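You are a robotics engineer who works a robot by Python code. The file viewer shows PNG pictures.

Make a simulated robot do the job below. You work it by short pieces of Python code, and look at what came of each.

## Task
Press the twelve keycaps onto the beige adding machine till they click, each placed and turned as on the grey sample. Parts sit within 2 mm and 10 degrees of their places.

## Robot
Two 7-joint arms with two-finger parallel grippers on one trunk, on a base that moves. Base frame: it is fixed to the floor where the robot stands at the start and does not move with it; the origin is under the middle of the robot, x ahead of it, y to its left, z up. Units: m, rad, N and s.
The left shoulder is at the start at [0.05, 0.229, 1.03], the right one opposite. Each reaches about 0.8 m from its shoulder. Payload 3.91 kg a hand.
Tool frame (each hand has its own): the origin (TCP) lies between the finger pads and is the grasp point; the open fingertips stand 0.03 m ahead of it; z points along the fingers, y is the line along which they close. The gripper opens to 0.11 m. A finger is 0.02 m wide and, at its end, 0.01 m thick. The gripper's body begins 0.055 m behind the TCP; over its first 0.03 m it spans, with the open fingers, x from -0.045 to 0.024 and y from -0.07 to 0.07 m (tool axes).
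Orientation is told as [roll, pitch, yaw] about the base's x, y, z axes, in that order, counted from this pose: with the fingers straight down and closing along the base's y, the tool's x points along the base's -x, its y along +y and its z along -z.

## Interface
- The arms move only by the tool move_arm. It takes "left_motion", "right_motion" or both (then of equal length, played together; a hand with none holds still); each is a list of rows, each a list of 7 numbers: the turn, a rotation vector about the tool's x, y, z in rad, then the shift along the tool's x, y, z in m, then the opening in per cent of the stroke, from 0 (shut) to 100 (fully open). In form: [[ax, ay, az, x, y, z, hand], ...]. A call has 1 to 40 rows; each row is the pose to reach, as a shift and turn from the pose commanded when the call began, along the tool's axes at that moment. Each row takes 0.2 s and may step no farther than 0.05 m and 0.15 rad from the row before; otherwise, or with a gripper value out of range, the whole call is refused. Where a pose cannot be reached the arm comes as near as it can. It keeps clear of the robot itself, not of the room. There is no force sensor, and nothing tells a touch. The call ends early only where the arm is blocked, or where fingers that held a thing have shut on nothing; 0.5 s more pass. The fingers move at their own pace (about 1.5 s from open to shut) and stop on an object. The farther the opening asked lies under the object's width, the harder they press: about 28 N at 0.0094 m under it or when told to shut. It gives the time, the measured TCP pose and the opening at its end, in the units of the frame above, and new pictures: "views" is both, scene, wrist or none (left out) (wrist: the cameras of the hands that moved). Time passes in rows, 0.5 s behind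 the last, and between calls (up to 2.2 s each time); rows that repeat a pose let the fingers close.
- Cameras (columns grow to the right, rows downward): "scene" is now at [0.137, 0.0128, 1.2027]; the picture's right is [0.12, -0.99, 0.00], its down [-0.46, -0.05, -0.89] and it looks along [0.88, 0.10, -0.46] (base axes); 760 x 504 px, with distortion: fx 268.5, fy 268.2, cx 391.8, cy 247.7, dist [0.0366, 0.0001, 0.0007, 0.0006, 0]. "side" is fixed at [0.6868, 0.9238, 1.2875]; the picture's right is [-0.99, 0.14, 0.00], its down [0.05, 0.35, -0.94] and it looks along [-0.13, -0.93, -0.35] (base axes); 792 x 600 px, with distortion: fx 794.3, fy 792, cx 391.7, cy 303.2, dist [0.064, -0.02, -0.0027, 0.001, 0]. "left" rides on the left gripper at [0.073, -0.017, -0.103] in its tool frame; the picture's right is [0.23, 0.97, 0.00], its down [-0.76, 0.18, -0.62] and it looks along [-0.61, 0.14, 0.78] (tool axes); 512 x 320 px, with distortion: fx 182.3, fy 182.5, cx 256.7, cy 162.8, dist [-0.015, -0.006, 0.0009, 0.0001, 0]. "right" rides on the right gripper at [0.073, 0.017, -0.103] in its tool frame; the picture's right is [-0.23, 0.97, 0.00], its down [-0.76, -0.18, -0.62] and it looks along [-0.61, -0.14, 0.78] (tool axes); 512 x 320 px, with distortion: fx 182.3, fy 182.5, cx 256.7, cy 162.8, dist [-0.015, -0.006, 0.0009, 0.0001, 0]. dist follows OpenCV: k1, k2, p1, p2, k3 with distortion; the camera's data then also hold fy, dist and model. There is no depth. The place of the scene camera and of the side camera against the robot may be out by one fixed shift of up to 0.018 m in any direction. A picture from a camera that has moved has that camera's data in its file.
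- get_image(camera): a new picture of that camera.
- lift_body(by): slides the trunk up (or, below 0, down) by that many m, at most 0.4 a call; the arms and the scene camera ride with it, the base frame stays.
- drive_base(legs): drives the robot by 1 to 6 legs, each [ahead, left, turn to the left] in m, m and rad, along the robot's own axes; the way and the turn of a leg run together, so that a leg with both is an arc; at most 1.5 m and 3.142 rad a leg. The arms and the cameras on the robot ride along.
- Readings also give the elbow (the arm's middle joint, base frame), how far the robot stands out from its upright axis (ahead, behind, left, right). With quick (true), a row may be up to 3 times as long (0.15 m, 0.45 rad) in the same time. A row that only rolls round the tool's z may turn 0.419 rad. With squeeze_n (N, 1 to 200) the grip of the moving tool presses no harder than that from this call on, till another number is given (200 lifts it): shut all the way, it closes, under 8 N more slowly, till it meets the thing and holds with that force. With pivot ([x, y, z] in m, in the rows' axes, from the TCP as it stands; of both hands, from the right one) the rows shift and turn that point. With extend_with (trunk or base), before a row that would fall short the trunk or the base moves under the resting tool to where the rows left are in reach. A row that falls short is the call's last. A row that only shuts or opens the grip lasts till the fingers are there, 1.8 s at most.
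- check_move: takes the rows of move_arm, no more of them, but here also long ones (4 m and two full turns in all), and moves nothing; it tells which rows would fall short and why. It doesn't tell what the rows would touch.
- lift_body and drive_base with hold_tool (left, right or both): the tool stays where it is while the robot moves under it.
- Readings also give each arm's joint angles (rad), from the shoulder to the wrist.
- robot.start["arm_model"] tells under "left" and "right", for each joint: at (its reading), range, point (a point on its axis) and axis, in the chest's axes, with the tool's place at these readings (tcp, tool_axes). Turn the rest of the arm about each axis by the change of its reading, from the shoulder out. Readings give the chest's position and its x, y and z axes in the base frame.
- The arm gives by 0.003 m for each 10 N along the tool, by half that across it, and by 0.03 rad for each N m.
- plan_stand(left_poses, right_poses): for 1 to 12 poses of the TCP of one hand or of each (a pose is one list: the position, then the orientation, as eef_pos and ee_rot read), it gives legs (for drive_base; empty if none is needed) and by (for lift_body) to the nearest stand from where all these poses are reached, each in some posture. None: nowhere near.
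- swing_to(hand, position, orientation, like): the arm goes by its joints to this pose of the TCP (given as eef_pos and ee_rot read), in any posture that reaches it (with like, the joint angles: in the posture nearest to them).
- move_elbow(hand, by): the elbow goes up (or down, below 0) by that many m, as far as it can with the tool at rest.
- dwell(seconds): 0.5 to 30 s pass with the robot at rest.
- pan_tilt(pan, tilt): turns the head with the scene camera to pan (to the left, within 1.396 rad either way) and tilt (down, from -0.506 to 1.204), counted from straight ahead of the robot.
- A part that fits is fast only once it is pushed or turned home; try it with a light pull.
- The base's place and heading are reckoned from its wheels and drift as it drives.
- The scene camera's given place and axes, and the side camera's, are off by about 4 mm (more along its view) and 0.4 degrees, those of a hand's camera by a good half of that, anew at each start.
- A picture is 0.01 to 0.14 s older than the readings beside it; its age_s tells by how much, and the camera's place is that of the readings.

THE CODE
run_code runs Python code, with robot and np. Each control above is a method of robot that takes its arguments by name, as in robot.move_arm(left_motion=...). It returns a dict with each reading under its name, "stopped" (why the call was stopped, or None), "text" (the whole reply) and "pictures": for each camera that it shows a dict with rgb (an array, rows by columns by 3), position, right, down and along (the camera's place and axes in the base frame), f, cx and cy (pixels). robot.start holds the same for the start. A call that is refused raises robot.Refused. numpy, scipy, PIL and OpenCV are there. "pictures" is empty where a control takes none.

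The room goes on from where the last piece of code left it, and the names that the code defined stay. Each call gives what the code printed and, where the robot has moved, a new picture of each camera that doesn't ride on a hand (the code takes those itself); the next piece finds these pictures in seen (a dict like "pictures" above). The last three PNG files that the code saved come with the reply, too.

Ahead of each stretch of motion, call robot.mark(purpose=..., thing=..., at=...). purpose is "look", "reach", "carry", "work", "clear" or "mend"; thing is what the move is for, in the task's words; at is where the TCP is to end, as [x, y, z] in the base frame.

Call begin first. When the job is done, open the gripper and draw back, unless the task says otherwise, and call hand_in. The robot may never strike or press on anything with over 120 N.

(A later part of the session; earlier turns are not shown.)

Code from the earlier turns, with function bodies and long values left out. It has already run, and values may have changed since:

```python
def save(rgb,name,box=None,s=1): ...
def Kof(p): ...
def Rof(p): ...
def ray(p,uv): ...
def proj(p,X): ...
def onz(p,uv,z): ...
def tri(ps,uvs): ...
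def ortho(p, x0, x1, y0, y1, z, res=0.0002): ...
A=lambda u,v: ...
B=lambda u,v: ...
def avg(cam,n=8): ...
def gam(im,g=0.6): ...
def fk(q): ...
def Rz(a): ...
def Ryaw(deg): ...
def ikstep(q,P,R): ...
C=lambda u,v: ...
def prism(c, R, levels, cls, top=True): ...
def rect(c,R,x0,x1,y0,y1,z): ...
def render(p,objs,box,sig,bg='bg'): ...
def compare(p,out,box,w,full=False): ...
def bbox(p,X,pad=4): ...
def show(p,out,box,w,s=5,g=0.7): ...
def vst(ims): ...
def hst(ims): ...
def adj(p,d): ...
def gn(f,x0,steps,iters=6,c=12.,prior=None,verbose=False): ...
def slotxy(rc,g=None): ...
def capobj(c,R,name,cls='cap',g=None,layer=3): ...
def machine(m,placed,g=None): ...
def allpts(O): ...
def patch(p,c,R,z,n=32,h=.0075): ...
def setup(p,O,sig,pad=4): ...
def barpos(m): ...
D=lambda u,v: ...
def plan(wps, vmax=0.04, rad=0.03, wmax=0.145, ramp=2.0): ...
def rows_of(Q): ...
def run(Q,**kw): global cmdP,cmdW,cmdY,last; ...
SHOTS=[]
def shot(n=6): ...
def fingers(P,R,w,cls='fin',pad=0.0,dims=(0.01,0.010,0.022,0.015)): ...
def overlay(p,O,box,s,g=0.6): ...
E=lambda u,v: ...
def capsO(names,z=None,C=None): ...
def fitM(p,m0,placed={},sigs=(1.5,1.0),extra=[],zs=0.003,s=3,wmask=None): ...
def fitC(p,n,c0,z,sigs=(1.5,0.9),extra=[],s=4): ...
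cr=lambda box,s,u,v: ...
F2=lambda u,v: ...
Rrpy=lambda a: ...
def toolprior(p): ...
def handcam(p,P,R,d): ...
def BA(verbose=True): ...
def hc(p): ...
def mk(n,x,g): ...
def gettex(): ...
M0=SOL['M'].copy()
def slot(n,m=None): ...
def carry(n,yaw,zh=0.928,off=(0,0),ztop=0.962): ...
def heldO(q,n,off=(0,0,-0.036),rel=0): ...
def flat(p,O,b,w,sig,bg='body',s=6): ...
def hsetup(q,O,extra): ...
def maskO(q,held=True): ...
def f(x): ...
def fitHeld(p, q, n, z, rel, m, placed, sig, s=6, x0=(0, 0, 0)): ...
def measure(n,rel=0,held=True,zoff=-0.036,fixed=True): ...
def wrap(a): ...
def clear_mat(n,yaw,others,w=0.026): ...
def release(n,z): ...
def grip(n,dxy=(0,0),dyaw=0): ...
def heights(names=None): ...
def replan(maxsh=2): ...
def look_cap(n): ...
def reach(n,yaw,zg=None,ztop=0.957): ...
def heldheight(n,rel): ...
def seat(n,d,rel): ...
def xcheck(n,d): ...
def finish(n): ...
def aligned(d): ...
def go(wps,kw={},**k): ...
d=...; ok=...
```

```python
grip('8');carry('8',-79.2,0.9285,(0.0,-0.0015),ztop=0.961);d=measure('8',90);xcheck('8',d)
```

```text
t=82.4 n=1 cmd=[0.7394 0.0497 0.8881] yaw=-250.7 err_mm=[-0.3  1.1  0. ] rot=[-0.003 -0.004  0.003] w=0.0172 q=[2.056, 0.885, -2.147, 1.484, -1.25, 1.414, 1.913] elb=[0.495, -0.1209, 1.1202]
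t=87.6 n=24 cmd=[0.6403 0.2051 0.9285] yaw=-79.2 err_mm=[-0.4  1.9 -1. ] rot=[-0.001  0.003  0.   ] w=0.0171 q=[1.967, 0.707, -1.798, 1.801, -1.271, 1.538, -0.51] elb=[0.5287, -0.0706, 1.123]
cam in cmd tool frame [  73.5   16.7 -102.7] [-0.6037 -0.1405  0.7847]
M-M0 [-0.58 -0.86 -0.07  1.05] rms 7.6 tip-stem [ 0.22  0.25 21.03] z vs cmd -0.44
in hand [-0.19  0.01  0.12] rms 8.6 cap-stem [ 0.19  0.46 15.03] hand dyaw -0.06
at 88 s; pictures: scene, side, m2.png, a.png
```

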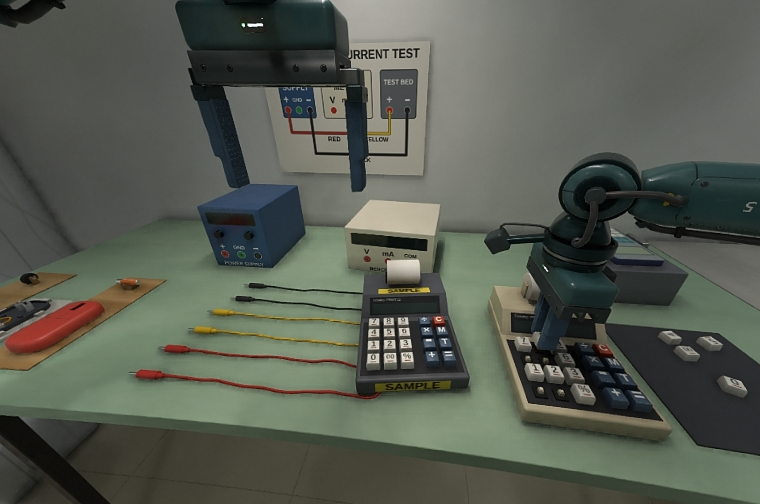

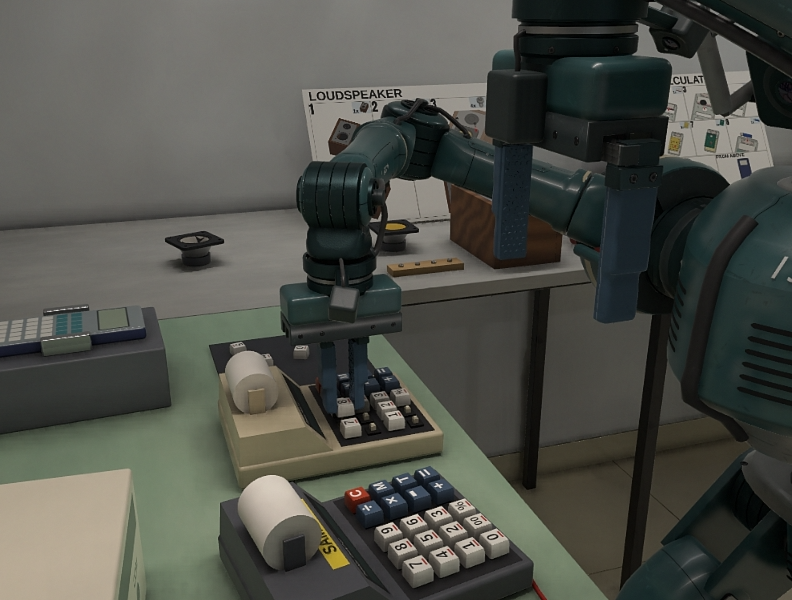

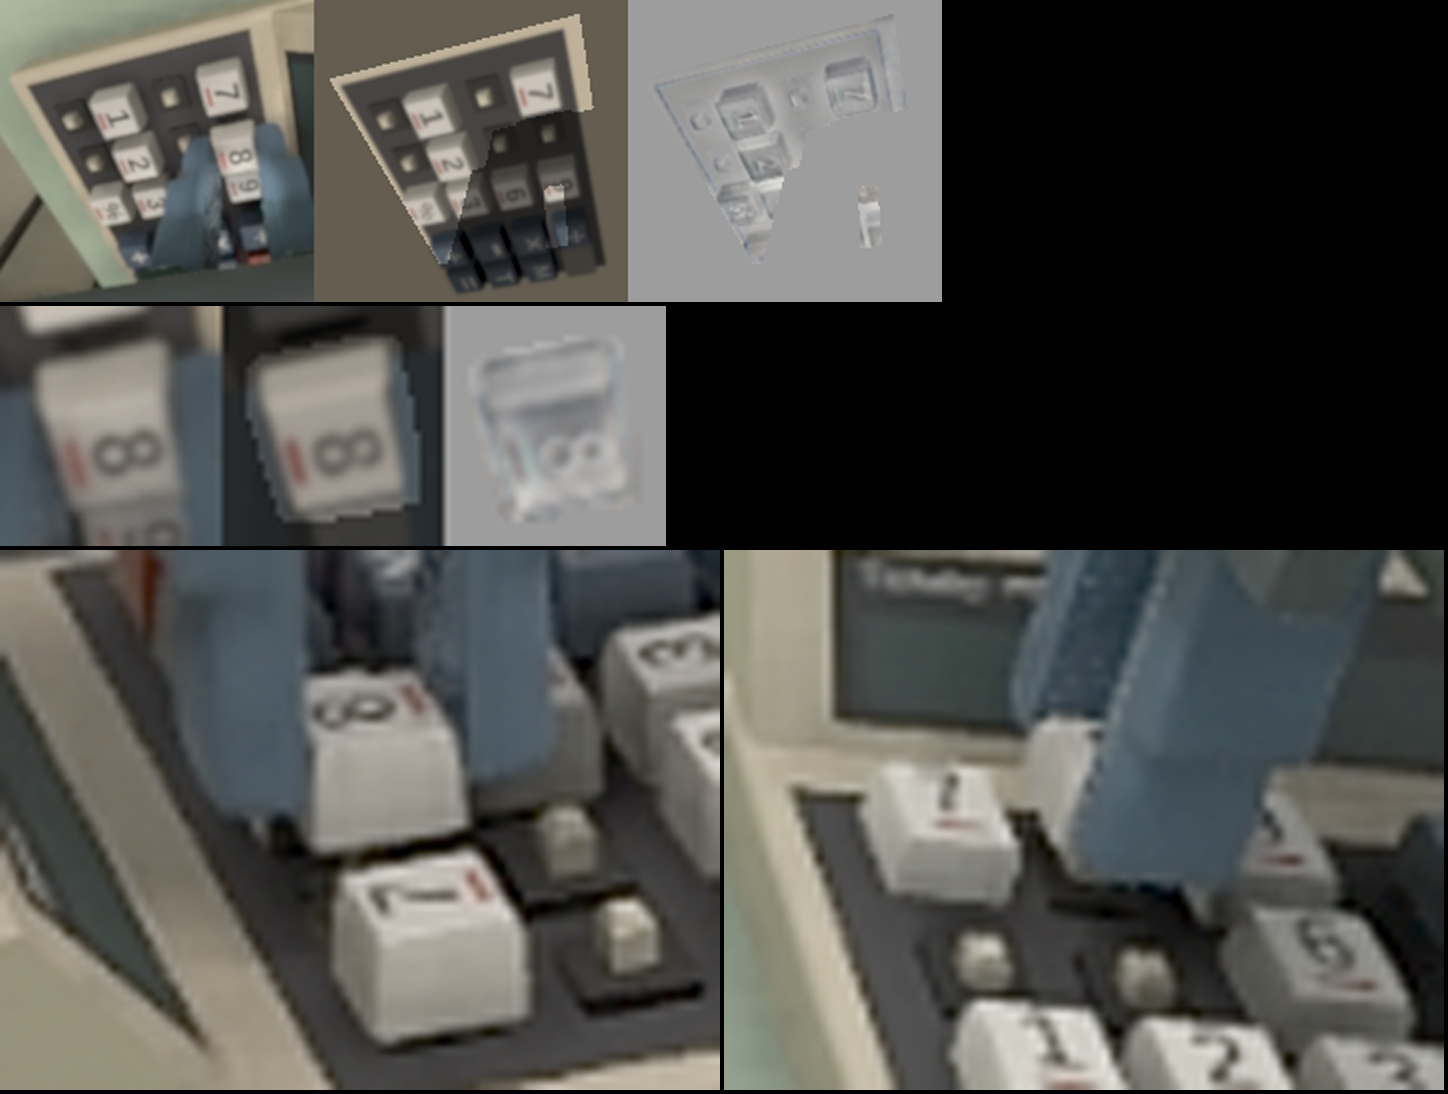

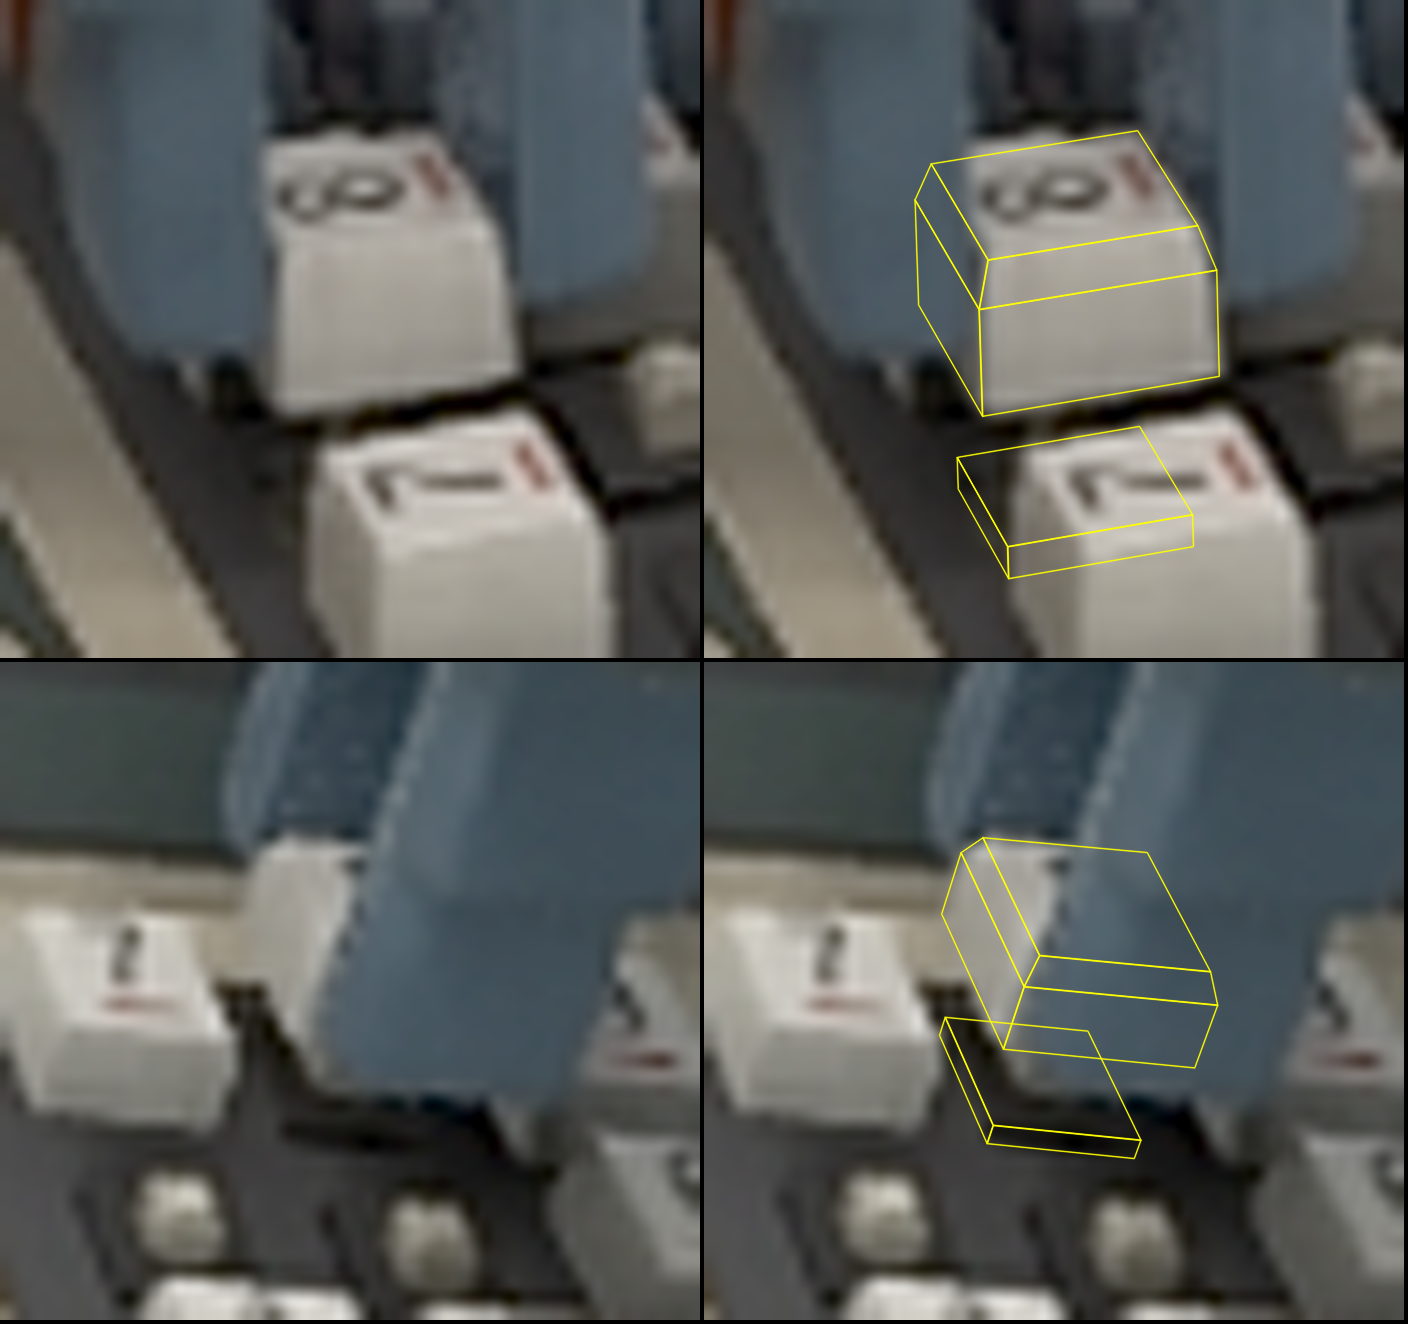

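```python
if seat('8',np.array([0.0002,0.00012]),90):
    finish('8');OFFM=np.array([-0.0001,-0.001]);ok,d=reach('0',-12.5);print(ok);heights()
```

```text
t=89.8 n=10 cmd=[0.6401 0.2049 0.9183] yaw=-79.2 err_mm=[-0.5  1.5 -2. ] rot=[-0.003  0.004 -0.002] w=0.0171 q=[1.946, 0.712, -1.806, 1.81, -1.288, 1.518, -0.504] elb=[0.5291, -0.0751, 1.1137]
cam in cmd tool frame [ 74.   17.1 -99.7] [-0.6035 -0.1444  0.7841]
M-M0 [-0.59 -0.47  0.22  0.89] rms 7.7 tip-stem [-0.09 -0.26  9.21] z vs cmd -2.06
in hand [-0.08  0.11  0.71] rms 7.8 cap-stem [-0.02 -0.14  3.21] hand dyaw -0.16
HOLDS tip 9.21 held back by 1.62
t=90.5 n=2 cmd=[0.6401 0.2049 0.9167] yaw=-79.2 err_mm=[ 0.4  1.4 -0.7] rot=[-0.003 -0.005 -0.002] w=0.021 q=[1.946, 0.705, -1.808, 1.806, -1.293, 1.524, -0.501] elb=[0.5312, -0.0725, 1.1147]
t=93.6 n=13 cmd=[ 0.6772 -0.0274  0.8881] yaw=-12.5 err_mm=[-1.   1.   0.3] rot=[ 0.001  0.001 -0.002] w=0.0261 q=[1.88, 1.255, -1.799, 1.737, -1.466, 1.62, -2.253] elb=[0.4301, -0.195, 1.0613]
cam in cmd tool frame [  74.2   17.1 -102. ] [-0.6066 -0.1409  0.7824]
cap 0 seen [  0.677   -0.0271 -14.1527] rms 6.4 in tool(mm) [ 0.58 -0.04  0.  ] dyaw -1.7 tip z 0.8579 [('0', np.float64(0.97)), ('9', np.float64(0.87))]
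True
side camera (ahead, up) mm from the seat: {'7': (-0.12, 0.06), '%': (-0.43, 0.15), '1': (-0.06, 0.0), '3': (-0.05, -0.09), '9': (0.04, 0.11), '6': (-0.04, -0.02), '2': (-0.17, -0.14), '8': (-0.08, -0.05)}
at 94 s; pictures: scene, side, m0.png, p.png, s.png
```

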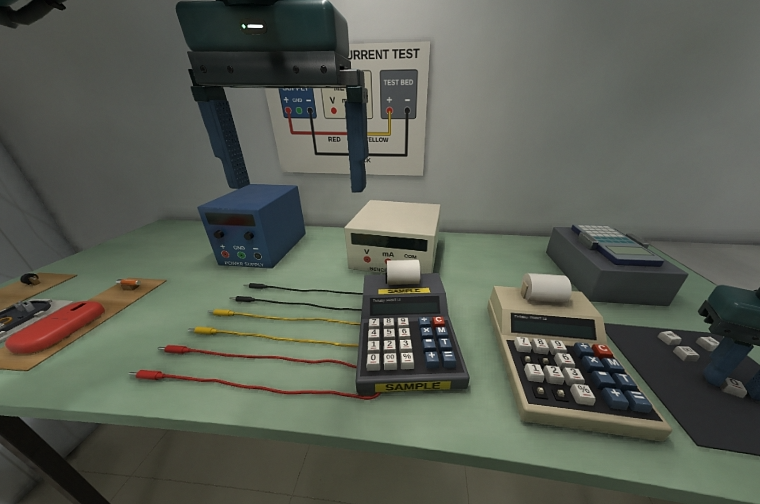

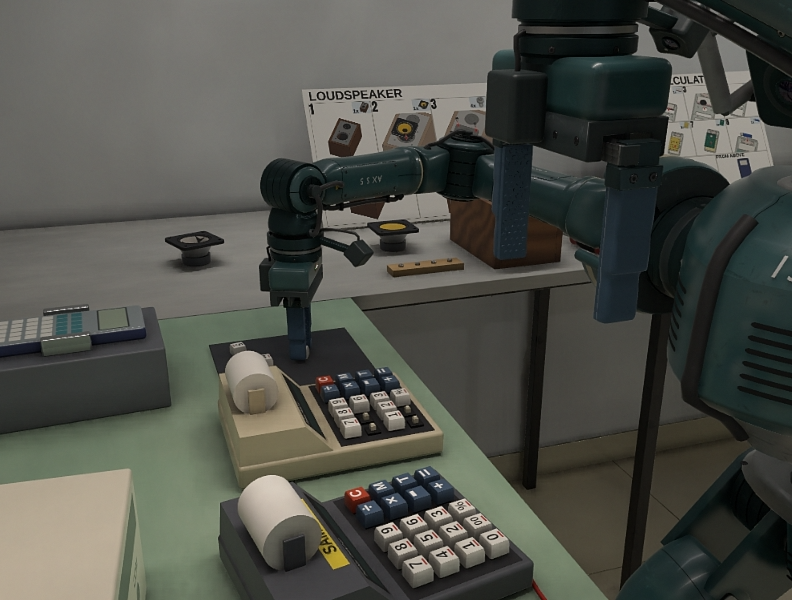

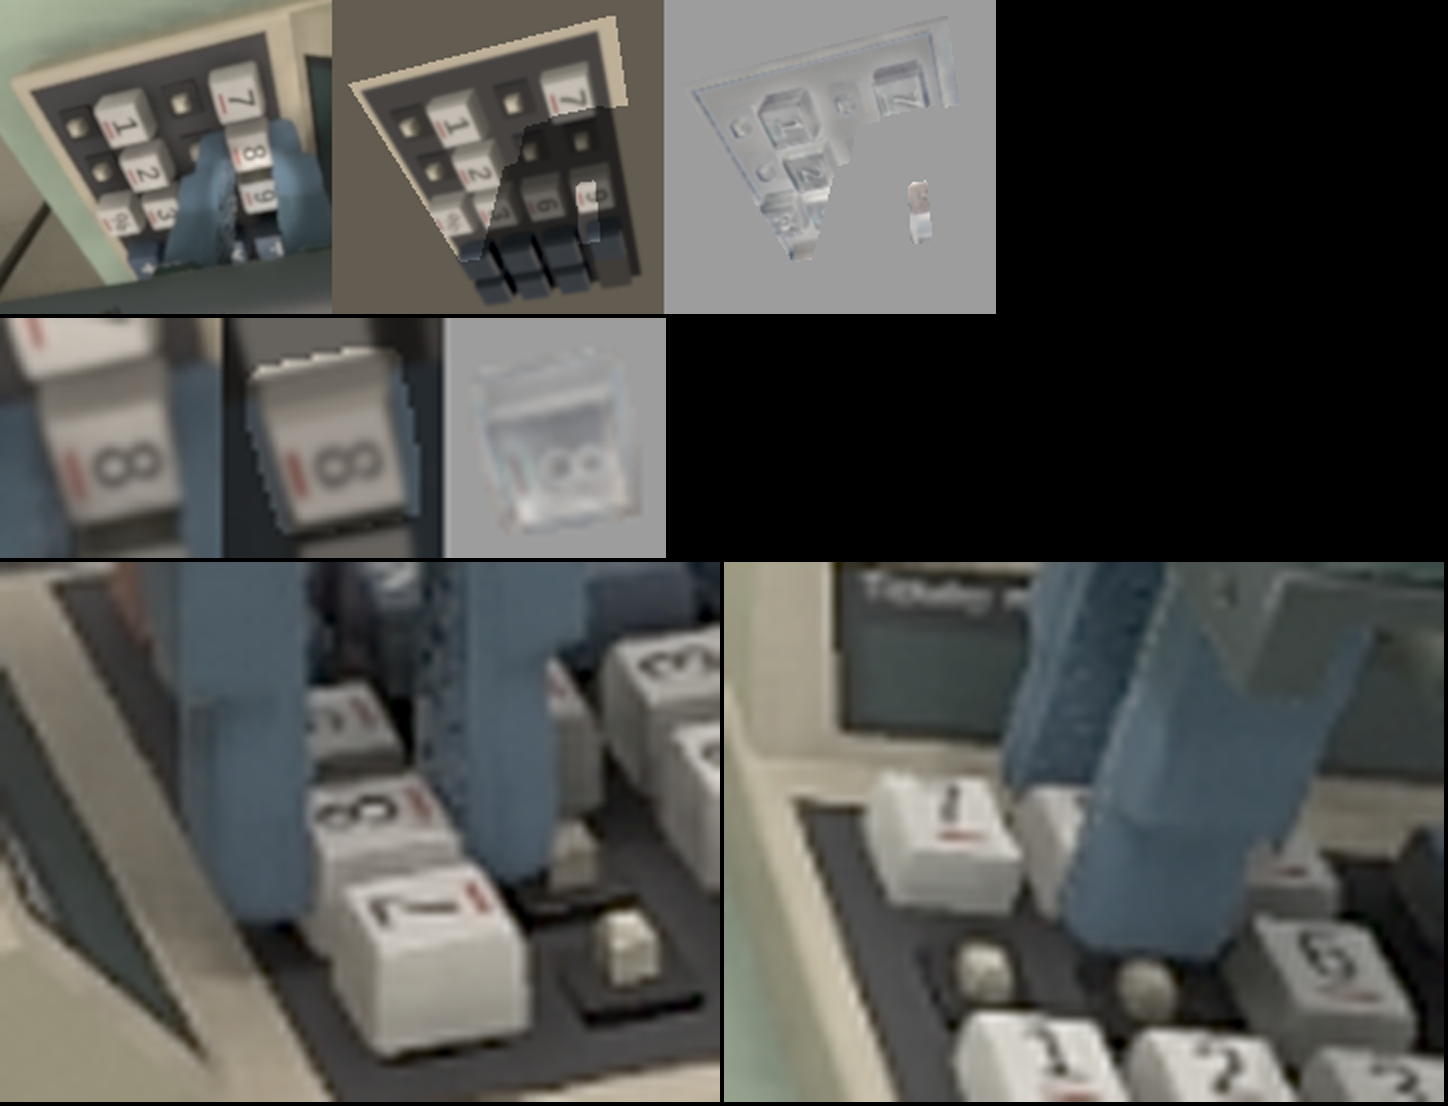

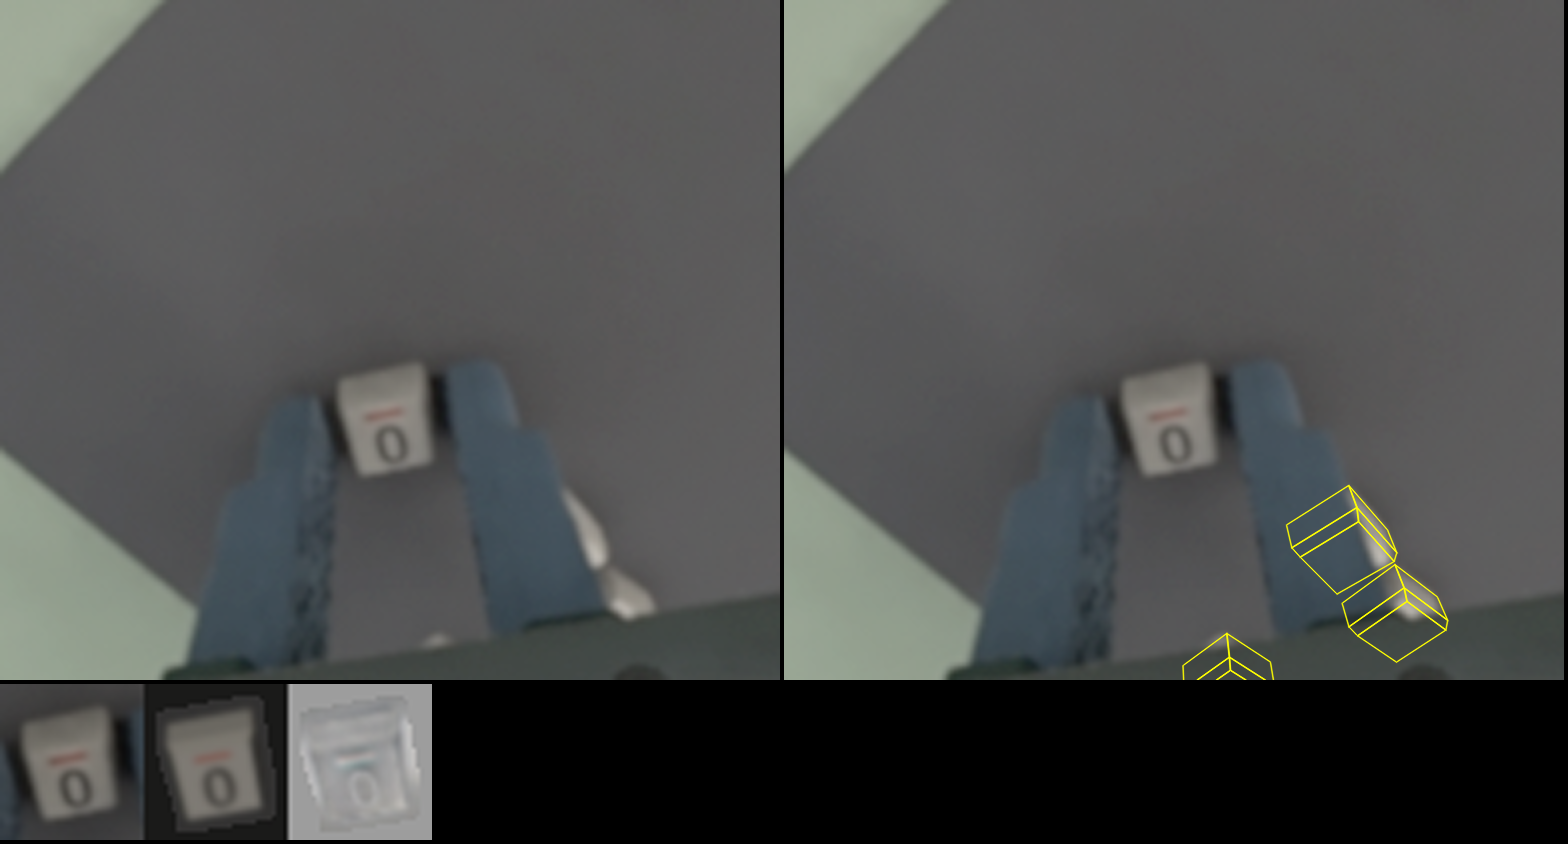

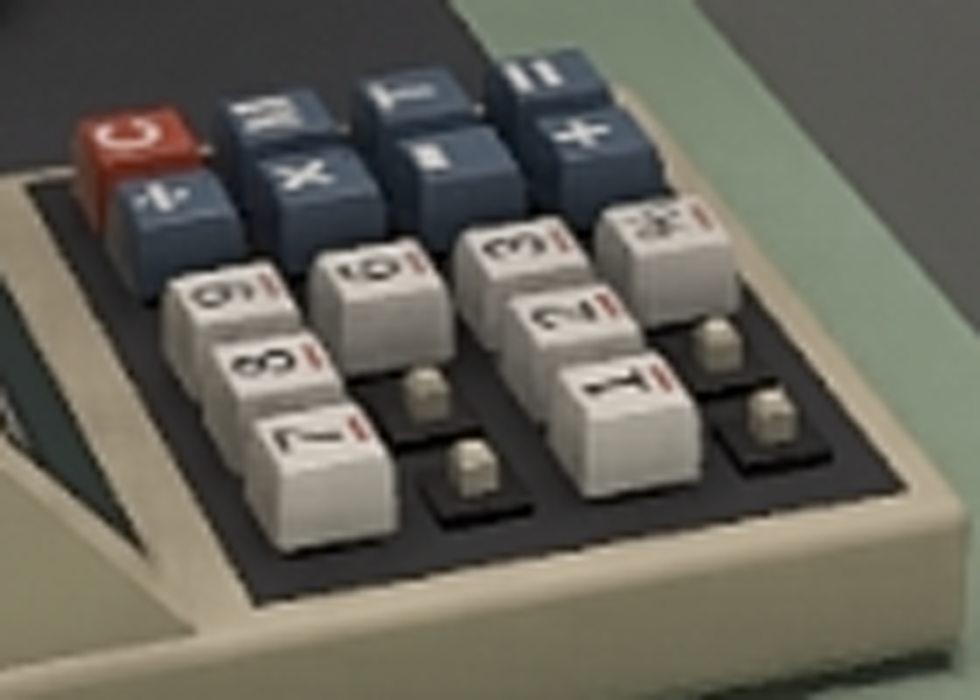

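```python
grip('0');carry('0',10.8,0.928,(-0.0006,-0.0010),ztop=0.955);d=measure('0',0)
if aligned(d): seat('0',d,0)
```

```text
t=94.1 n=1 cmd=[ 0.6772 -0.0274  0.8881] yaw=-12.5 err_mm=[-1.   0.9  0.2] rot=[0.001 0.001 0.   ] w=0.0173 q=[1.88, 1.257, -1.799, 1.737, -1.466, 1.62, -2.255] elb=[0.4301, -0.195, 1.0613]
t=96.8 n=12 cmd=[0.5676 0.2152 0.928 ] yaw=10.8 err_mm=[-0.4  1.  -0.1] rot=[0.004 0.001 0.001] w=0.0173 q=[1.943, 0.74, -1.698, 2.056, -1.269, 1.553, -1.838] elb=[0.5233, -0.0825, 1.1165]
cam in cmd tool frame [  72.6   17.9 -103.5] [-0.6056 -0.1394  0.7834]
M-M0 [ 0.58 -0.24  0.05 -0.15] rms 6.0 tip-stem [-1.36  0.09 21.01] z vs cmd 0.04
in hand [ 0.5  -0.04 -0.93] rms 5.1 cap-stem [-0.86  0.16 15.01] hand dyaw -0.04
t=99.0 n=10 cmd=[0.5686 0.215  0.9183] yaw=10.8 err_mm=[-0.8  1.1 -1.9] rot=[ 0.006  0.004 -0.   ] w=0.0173 q=[1.918, 0.745, -1.709, 2.065, -1.293, 1.536, -1.836] elb=[0.528, -0.0823, 1.1112]
cam in cmd tool frame [  73.9   18.2 -100.3] [-0.6038 -0.1378  0.7852]
M-M0 [ 0.13 -0.19  0.72  0.31] rms 6.1 tip-stem [-0.68  0.02  8.9 ] z vs cmd -2.37
in hand [ 0.49 -0.08  0.31] rms 5.0 cap-stem [-0.21  0.05  2.89] hand dyaw -0.11
HOLDS tip 8.9 held back by 2.42
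at 99 s; pictures: scene, side, m2.png, m0.png
```

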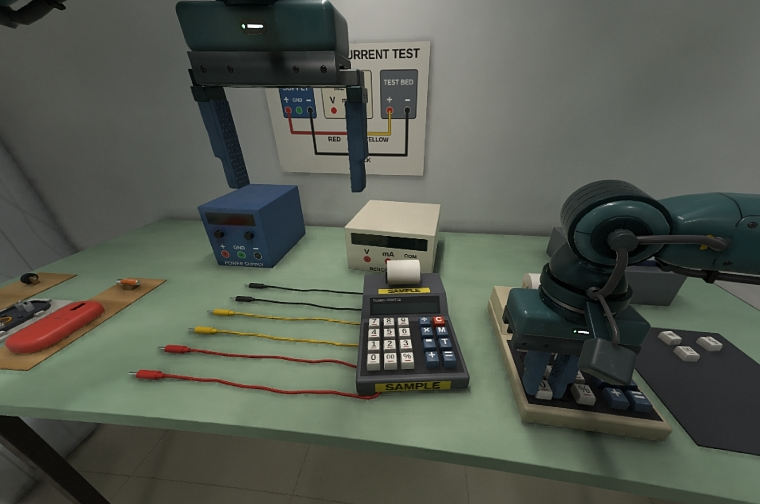

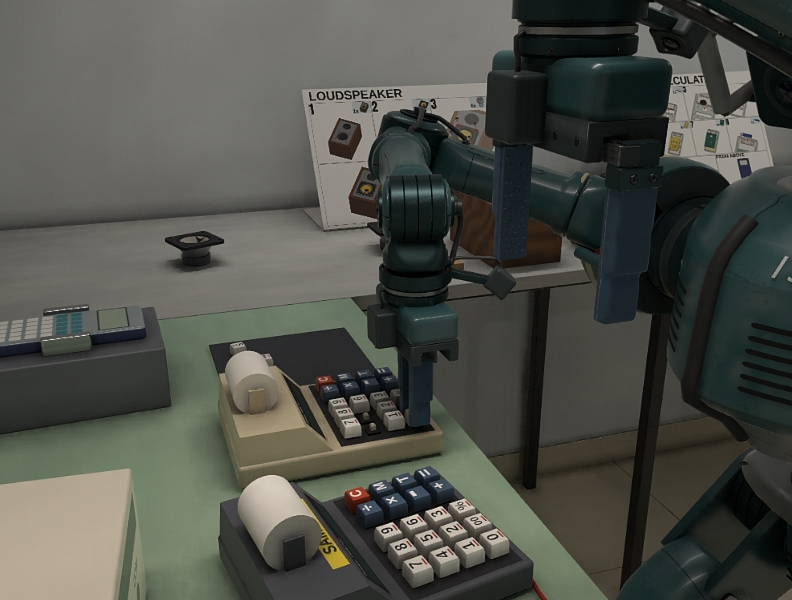

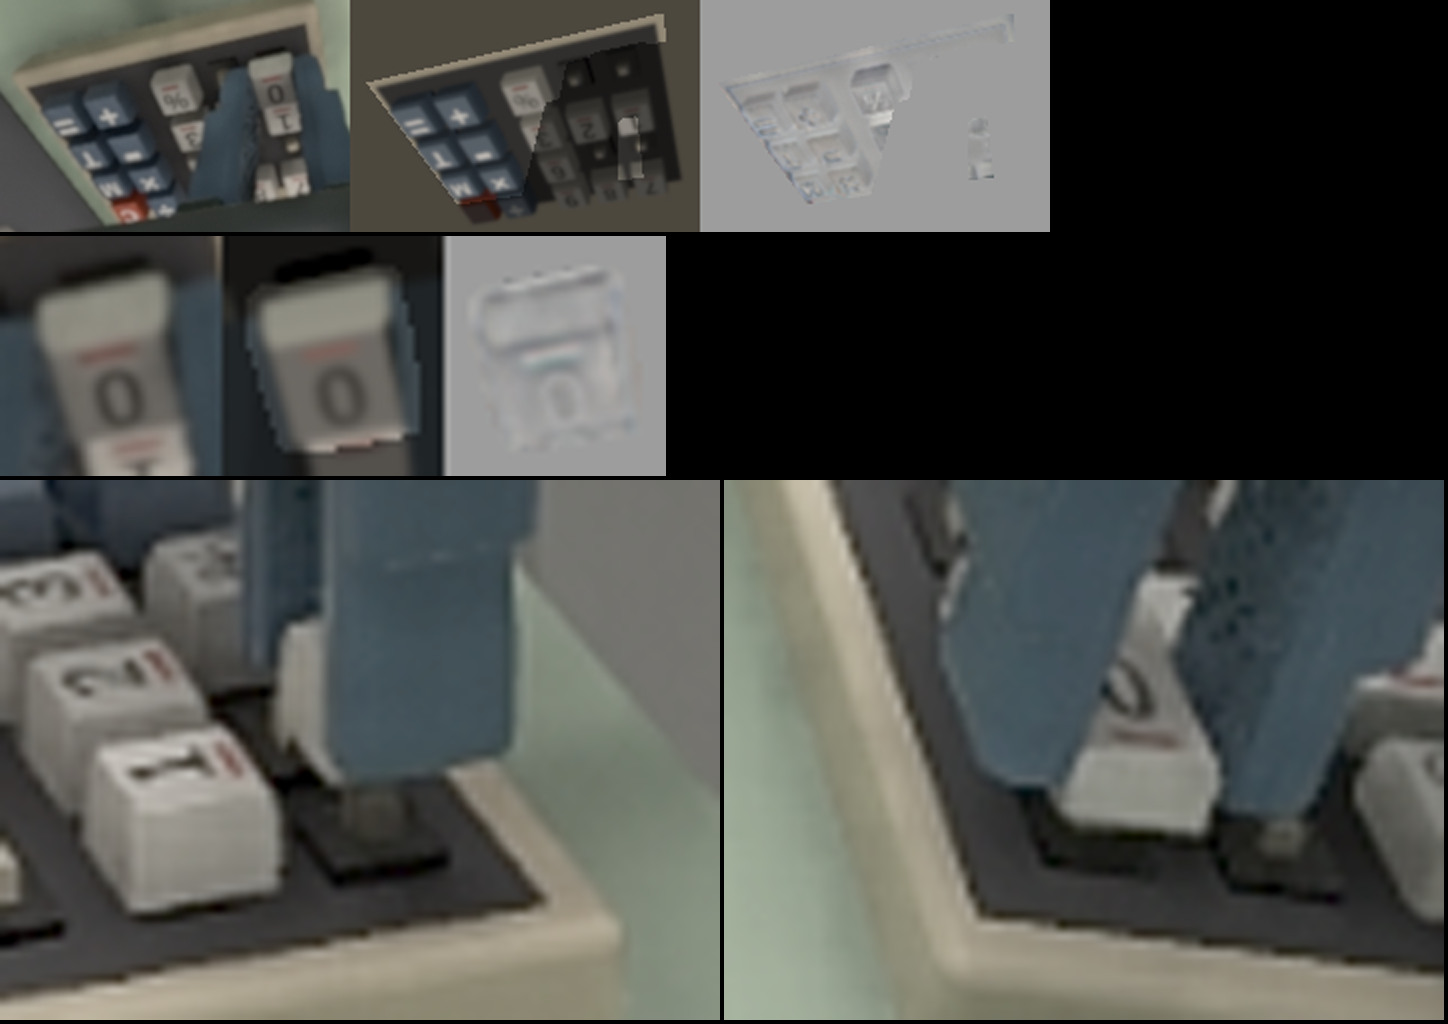

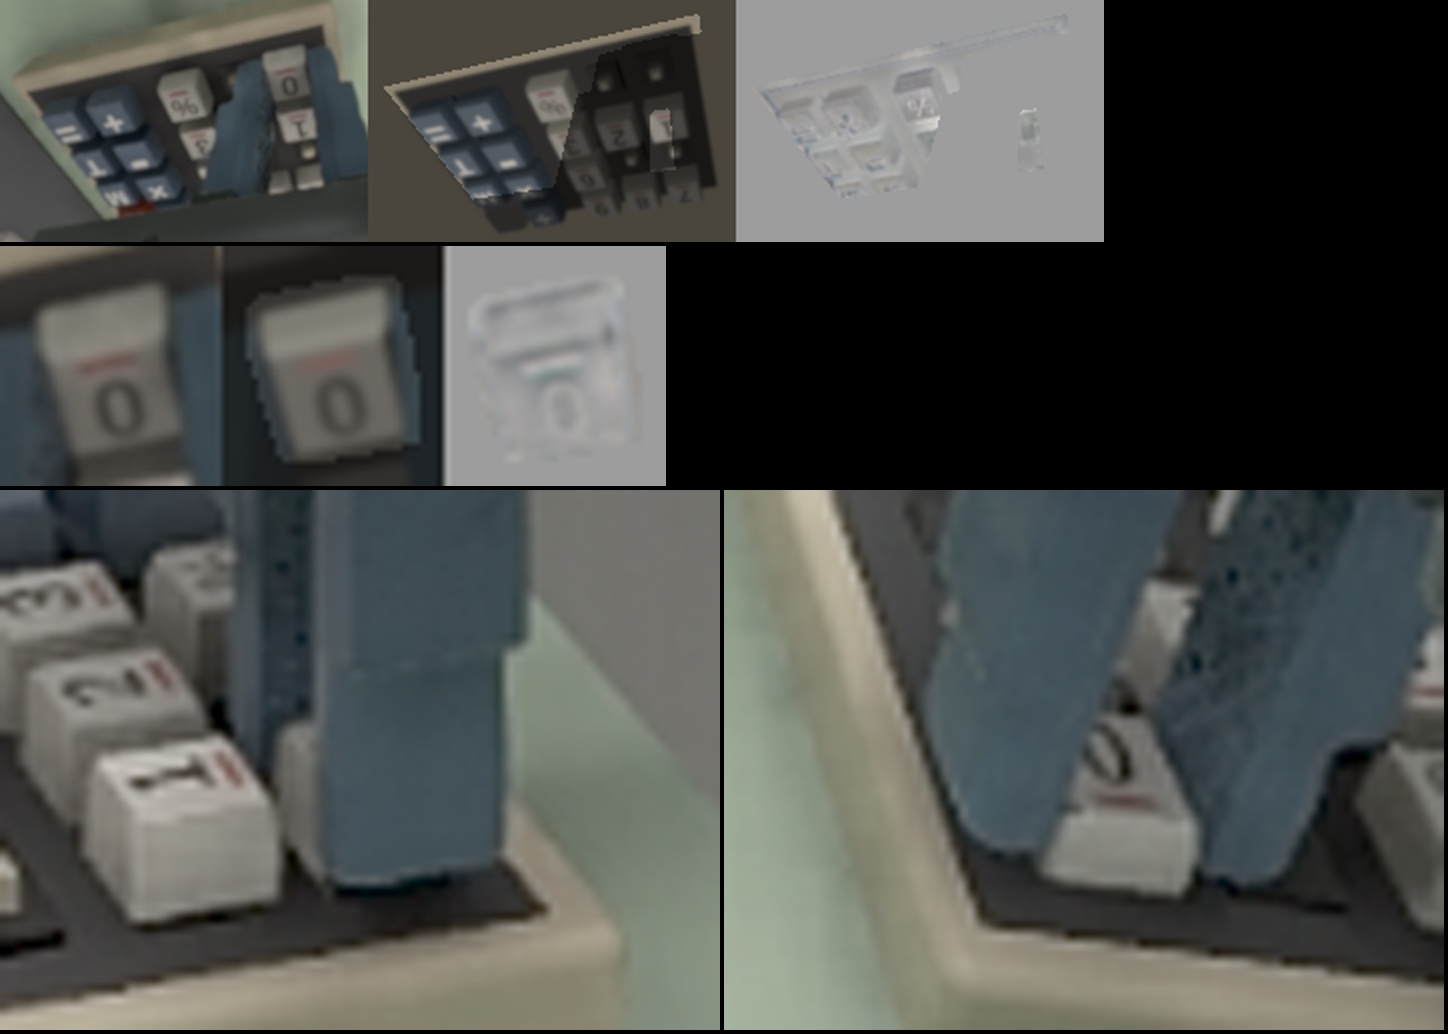

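```python
finish('0');OFFM=np.array([0.0002,-0.001]);ok,d=reach('00',15.6,zg=0.8901);print(ok);heights()
if ok:
    grip('00');carry('00',10.8,0.930,(0.0002,-0.0012),ztop=0.957);d=measure('00',0,zoff=-0.0378);xcheck('00',d)
```

```text
t=99.9 n=2 cmd=[0.5686 0.215  0.9159] yaw=10.8 err_mm=[0.8 1.2 0. ] rot=[ 0.     0.003 -0.002] w=0.021 q=[1.918, 0.742, -1.709, 2.059, -1.297, 1.541, -1.836] elb=[0.5264, -0.0804, 1.1105]
t=102.9 n=13 cmd=[ 0.7244 -0.0053  0.8901] yaw=15.6 err_mm=[ 0.8 -0.3  0.2] rot=[ 0.001  0.001 -0.   ] w=0.0262 q=[1.826, 1.089, -1.77, 1.529, -1.454, 1.602, -2.787] elb=[0.4688, -0.1655, 1.0652]
cam in cmd tool frame [  72.9   17.5 -101.4] [-0.6071 -0.1411  0.782 ]
cap 00 seen [ 0.7239 -0.0043 15.7792] rms 6.8 in tool(mm) [-0.44  1.09 -0.  ] dyaw 0.2 tip z 0.8596 [('00', np.float64(0.87)), ('%', np.float64(0.56))]
True
side camera (ahead, up) mm from the seat: {'7': (-0.19, 0.53), '%': (-0.02, 0.08), '1': (-0.1, 0.37), '3': (0.14, 0.31), '9': (0.08, 0.39), '6': (0.11, 0.37), '2': (0.05, 0.35), '8': (-0.02, 0.29), '0': (-0.17, 0.38)}
t=103.5 n=1 cmd=[ 0.7244 -0.0053  0.8901] yaw=15.6 err_mm=[ 0.9 -0.3  0.2] rot=[ 0.001  0.001 -0.   ] w=0.0171 q=[1.826, 1.089, -1.77, 1.529, -1.454, 1.602, -2.787] elb=[0.4688, -0.1655, 1.0652]
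t=106.0 n=11 cmd=[0.5727 0.1924 0.93  ] yaw=10.8 err_mm=[ 0.5  0.5 -0.8] rot=[-0.005 -0.001  0.002] w=0.0171 q=[1.957, 0.813, -1.707, 2.072, -1.272, 1.578, -1.894] elb=[0.5162, -0.1011, 1.1117]
cam in cmd tool frame [  73.4   17.9 -101.9] [-0.6067 -0.144   0.7818]
M-M0 [-0.4  -0.83 -0.6   4.25] rms 7.6 tip-stem [ 0.57 -0.2  22.98] z vs cmd 0.01
in hand [-0.21  0.07 -1.91] rms 5.5 cap-stem [ 0.36 -0.2  15.18] hand dyaw -0.31
at 106 s; pictures: scene, side, s.png, m2.png, a.png
```

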